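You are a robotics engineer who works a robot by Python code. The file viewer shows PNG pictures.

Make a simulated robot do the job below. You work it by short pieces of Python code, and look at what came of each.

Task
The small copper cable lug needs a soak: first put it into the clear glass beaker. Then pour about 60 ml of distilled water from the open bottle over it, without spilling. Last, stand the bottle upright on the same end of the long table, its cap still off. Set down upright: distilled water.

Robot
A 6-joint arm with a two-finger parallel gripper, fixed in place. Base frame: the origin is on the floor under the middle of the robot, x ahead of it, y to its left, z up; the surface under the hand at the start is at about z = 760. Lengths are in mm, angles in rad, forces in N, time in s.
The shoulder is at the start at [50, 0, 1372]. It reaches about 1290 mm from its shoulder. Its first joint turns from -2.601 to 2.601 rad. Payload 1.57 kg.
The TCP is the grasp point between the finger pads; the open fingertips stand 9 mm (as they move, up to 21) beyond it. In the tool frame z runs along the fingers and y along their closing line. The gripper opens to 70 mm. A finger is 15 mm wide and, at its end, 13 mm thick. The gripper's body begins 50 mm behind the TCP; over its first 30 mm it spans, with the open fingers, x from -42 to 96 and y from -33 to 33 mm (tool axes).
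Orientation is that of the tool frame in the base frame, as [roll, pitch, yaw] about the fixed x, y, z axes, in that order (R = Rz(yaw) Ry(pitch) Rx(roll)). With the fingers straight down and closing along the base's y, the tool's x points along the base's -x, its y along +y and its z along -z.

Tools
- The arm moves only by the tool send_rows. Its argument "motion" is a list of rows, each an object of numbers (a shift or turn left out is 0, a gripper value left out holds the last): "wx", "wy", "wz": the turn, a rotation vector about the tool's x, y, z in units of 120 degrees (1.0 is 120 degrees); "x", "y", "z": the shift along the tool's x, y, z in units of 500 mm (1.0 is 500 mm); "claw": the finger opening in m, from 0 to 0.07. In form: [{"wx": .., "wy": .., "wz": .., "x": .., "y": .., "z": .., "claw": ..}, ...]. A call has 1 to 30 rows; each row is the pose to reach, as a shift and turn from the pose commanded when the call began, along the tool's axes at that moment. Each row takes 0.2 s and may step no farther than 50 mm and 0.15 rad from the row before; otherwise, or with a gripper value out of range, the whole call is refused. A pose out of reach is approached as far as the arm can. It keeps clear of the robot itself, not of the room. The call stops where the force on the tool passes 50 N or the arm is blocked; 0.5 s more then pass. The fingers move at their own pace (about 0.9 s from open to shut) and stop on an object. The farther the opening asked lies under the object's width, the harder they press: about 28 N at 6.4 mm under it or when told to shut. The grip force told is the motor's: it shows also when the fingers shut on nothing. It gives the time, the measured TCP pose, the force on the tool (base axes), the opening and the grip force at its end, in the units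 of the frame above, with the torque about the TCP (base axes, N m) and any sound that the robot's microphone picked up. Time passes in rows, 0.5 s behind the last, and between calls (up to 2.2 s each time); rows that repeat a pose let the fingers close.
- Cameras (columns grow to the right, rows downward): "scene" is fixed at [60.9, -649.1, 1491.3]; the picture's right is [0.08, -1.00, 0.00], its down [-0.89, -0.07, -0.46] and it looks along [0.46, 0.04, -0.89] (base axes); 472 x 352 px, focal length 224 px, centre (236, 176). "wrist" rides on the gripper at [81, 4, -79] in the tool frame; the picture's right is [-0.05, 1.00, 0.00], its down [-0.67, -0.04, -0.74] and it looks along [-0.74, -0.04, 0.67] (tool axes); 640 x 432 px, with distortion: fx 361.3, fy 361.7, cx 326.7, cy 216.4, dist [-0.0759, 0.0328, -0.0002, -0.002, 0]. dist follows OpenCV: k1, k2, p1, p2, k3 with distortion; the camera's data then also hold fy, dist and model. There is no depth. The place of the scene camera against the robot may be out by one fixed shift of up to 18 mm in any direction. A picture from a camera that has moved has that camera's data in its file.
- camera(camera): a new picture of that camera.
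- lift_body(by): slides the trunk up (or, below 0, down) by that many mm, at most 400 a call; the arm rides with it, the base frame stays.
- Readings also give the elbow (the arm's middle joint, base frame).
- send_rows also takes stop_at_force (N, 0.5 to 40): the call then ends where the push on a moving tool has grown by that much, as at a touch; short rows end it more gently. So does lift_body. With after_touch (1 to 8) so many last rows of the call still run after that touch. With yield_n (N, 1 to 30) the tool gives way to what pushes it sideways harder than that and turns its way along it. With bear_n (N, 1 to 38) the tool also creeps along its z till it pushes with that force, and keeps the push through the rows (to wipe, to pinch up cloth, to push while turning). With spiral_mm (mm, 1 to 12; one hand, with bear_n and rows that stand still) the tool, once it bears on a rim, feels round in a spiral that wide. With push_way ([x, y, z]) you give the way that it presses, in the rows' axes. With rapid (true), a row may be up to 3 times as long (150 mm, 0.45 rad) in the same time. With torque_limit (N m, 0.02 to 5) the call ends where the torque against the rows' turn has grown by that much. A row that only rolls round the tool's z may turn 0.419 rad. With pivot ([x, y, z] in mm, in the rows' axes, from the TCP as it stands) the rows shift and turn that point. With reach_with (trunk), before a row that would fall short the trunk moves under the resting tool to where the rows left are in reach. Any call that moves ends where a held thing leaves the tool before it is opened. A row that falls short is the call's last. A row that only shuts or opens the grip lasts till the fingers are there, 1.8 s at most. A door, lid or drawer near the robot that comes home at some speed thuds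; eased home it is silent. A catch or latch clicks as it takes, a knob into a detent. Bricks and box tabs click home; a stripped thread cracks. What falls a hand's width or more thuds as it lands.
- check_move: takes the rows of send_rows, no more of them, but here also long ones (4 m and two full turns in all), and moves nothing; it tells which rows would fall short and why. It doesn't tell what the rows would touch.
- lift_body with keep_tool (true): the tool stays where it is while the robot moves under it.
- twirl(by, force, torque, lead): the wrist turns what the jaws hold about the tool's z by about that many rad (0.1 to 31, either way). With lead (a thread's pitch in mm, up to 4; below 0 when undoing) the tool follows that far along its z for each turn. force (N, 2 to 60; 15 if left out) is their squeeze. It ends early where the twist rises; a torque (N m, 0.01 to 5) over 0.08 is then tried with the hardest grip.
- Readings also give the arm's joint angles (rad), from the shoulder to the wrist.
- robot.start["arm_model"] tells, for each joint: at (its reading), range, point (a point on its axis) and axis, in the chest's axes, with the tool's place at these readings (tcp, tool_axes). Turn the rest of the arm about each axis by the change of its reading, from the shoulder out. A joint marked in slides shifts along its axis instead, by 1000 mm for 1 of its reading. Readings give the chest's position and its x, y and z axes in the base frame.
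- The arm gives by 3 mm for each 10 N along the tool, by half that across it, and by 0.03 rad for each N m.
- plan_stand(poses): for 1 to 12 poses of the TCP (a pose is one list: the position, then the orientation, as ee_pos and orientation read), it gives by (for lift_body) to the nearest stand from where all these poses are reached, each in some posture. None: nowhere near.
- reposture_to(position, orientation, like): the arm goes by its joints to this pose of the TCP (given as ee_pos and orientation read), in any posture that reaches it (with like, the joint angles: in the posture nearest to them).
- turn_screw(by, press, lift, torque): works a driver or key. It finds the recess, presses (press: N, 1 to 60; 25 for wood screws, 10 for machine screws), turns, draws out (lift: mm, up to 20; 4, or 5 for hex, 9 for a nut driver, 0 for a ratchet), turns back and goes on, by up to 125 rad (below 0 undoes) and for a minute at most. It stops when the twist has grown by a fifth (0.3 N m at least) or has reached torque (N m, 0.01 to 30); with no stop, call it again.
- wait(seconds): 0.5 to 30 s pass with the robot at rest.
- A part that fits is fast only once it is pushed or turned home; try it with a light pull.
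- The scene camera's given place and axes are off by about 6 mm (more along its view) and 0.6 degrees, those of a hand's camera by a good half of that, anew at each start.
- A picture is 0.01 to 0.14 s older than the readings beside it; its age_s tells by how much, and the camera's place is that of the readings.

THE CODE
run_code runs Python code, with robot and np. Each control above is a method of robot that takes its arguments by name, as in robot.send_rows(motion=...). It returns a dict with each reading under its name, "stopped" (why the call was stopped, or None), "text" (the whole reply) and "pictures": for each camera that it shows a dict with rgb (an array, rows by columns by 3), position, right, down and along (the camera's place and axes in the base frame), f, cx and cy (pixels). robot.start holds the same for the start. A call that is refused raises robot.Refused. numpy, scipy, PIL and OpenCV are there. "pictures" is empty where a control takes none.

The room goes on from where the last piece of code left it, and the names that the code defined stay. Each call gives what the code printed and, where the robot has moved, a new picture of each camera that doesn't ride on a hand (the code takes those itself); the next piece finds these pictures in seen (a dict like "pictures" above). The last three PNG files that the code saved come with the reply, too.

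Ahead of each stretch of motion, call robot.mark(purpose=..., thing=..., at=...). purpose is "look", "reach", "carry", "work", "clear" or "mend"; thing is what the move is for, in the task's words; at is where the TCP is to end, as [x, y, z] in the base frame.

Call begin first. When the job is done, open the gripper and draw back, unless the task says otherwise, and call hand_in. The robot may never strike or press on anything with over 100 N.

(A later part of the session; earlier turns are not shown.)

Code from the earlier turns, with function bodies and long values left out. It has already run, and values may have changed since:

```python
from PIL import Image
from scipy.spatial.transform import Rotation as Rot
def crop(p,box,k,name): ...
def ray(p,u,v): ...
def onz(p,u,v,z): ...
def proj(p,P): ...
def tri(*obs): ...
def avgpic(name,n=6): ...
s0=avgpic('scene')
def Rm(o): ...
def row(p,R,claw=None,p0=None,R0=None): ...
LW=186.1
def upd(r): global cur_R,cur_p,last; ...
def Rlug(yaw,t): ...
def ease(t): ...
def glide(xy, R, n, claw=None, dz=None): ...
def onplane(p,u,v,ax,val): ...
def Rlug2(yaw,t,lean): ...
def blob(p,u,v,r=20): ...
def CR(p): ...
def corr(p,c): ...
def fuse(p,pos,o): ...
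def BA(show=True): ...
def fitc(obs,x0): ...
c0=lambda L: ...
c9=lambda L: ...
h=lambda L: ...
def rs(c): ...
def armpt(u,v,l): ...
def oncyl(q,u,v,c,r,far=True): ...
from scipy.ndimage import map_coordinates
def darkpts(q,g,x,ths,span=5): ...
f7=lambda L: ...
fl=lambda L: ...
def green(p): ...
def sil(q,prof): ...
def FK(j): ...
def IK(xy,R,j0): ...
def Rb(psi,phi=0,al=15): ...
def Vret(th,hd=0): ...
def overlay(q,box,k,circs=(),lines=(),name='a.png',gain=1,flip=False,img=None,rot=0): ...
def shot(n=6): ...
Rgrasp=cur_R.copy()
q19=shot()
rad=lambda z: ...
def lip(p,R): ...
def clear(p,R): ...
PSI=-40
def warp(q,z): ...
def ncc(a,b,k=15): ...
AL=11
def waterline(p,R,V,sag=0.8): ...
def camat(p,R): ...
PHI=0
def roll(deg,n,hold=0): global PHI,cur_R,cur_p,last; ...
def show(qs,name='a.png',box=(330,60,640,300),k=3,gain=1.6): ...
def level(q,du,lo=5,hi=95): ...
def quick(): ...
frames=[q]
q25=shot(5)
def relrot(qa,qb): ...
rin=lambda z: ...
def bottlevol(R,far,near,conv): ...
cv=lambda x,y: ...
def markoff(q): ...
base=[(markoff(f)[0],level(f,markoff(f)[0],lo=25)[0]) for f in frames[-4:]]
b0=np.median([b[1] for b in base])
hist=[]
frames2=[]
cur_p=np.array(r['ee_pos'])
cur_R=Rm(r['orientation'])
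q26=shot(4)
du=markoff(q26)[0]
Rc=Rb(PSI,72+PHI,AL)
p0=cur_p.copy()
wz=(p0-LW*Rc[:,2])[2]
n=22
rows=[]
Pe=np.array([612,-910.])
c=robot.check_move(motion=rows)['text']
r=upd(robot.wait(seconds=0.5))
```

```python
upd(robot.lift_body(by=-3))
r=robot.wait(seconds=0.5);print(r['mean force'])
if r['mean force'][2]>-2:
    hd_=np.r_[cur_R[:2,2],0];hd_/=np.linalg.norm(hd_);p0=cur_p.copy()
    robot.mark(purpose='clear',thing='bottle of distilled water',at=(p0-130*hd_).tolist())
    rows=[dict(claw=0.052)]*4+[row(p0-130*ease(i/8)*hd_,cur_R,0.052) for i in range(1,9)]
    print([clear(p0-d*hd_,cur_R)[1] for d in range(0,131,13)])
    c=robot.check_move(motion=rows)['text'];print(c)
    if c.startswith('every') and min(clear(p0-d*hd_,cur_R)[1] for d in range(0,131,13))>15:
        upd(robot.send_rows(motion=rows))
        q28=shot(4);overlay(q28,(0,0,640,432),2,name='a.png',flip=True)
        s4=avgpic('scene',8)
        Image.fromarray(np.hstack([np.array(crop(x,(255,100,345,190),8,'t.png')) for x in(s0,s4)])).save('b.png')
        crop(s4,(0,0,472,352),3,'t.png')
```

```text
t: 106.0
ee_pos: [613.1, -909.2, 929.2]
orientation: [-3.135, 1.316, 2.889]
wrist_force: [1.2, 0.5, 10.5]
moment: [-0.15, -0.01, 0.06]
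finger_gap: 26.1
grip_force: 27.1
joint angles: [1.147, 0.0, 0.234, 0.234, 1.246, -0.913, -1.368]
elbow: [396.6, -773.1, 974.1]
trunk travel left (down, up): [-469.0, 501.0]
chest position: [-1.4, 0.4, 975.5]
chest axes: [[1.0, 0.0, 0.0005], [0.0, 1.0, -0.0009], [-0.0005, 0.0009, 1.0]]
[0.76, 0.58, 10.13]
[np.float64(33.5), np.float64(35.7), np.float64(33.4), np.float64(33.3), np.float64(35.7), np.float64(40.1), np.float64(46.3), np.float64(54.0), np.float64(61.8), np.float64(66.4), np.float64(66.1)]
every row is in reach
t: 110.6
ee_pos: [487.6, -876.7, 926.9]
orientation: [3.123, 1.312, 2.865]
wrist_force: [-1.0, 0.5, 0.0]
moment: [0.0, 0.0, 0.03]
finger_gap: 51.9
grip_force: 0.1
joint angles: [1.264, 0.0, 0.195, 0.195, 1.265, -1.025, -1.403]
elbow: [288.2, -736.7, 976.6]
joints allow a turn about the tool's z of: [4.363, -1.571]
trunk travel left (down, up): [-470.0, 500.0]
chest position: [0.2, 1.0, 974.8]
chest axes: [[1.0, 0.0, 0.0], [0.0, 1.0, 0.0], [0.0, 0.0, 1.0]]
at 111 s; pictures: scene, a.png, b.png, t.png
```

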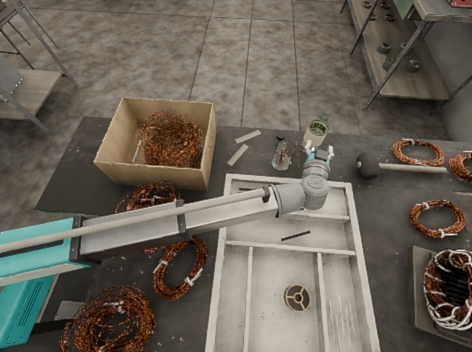

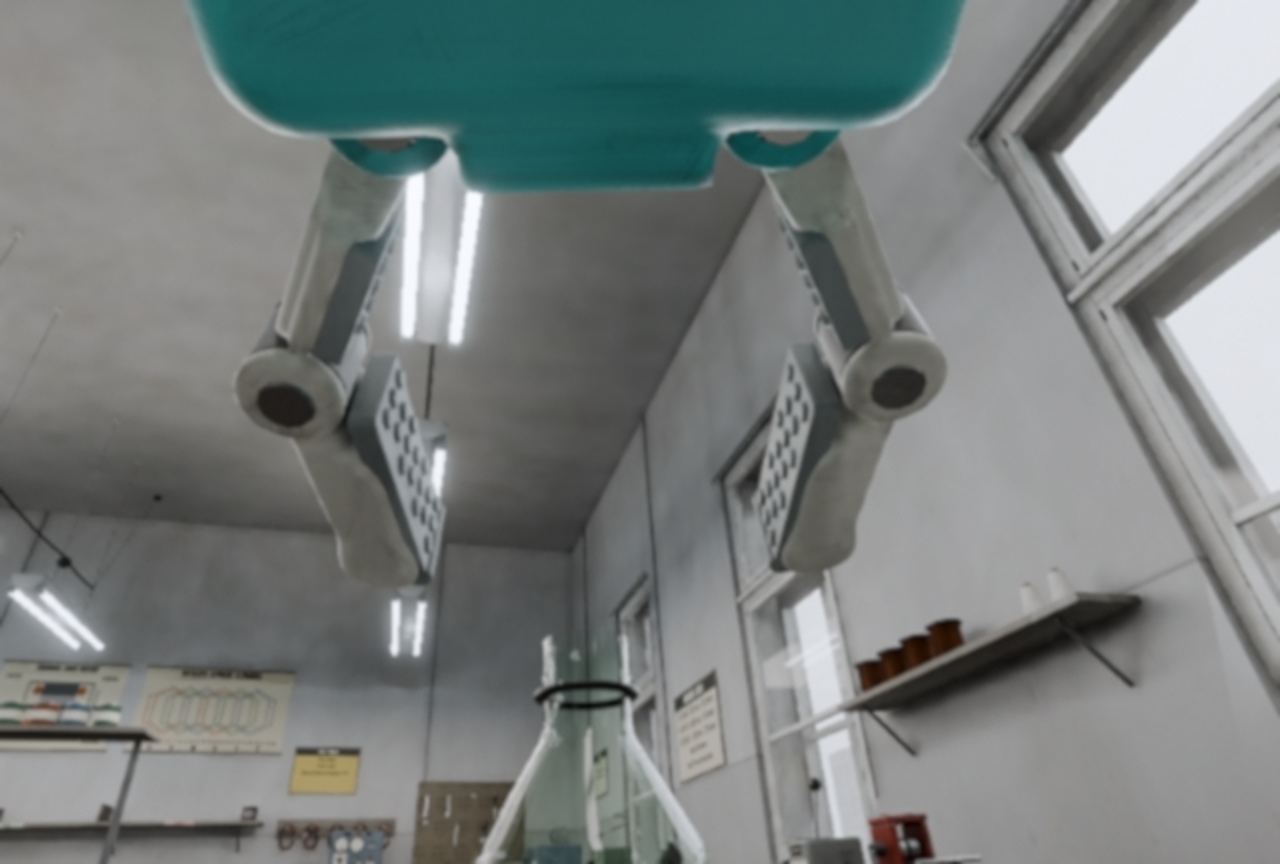

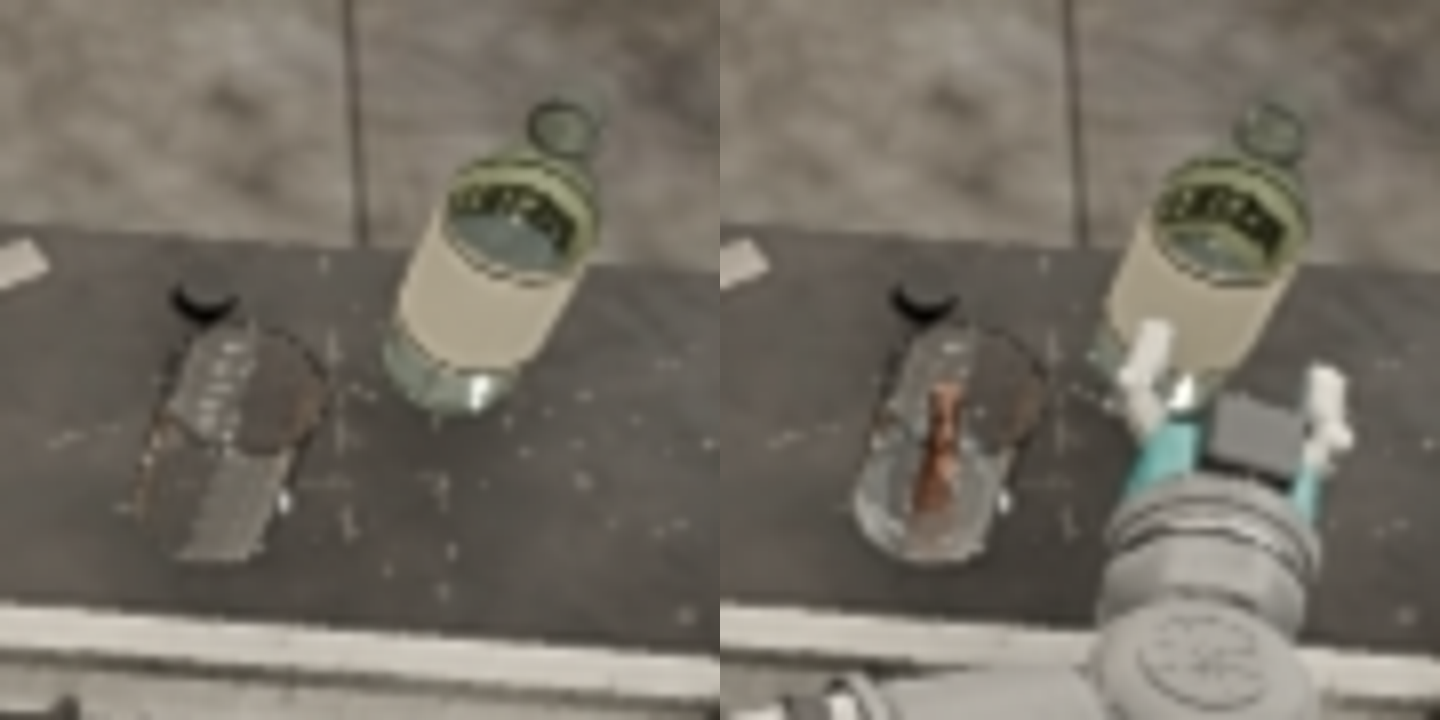

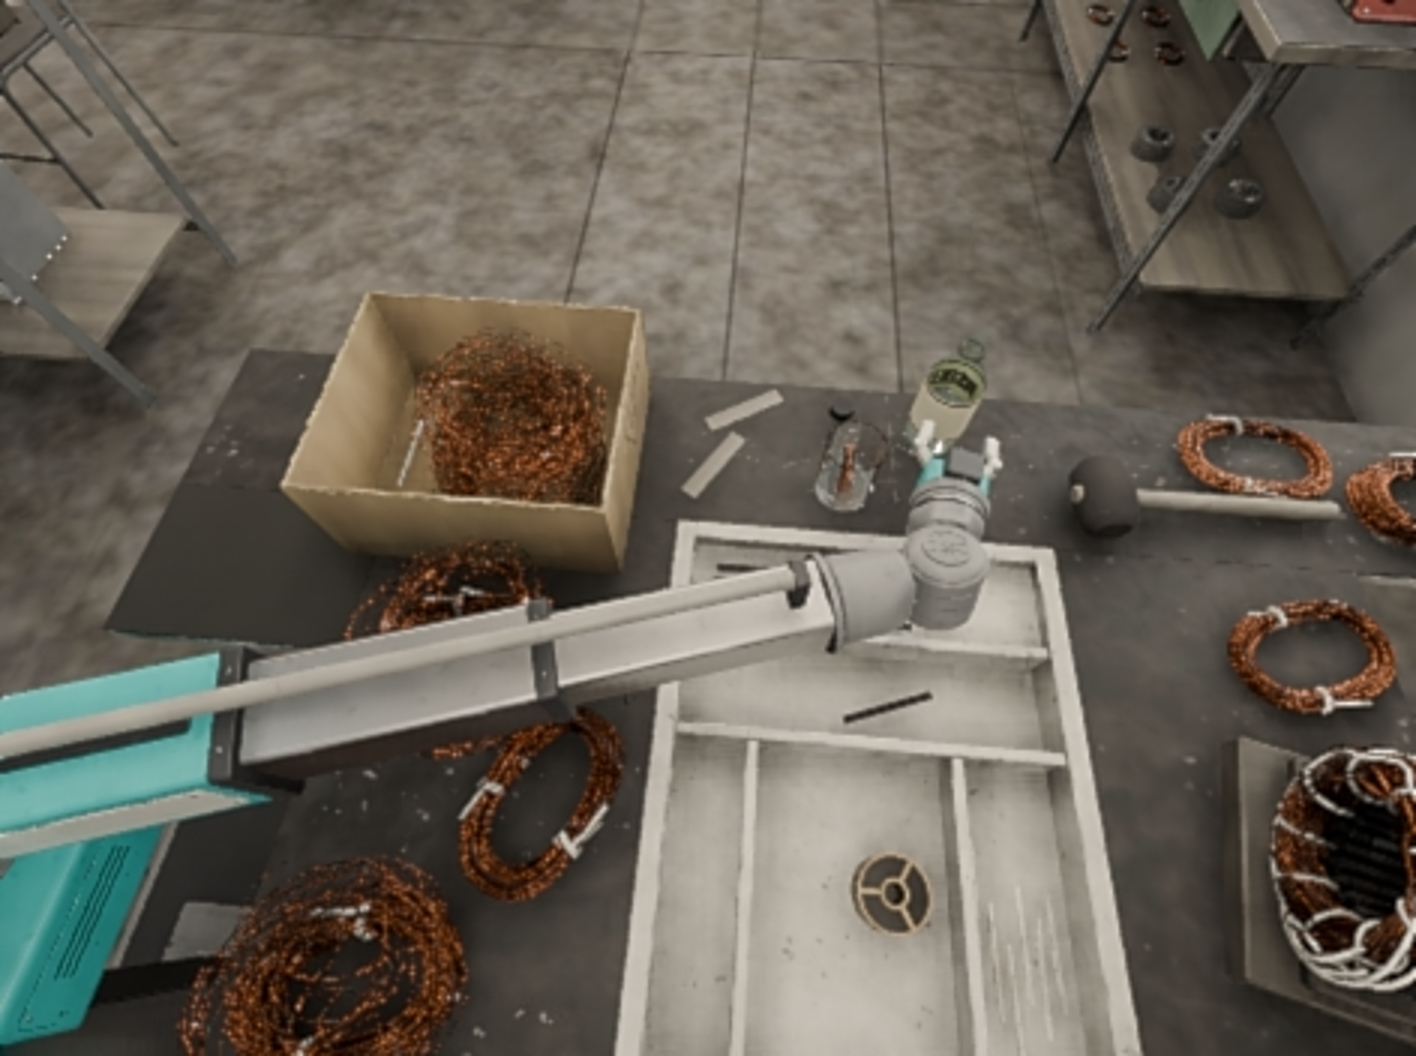

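Request:
hand_in()

```text
Handed in.
```

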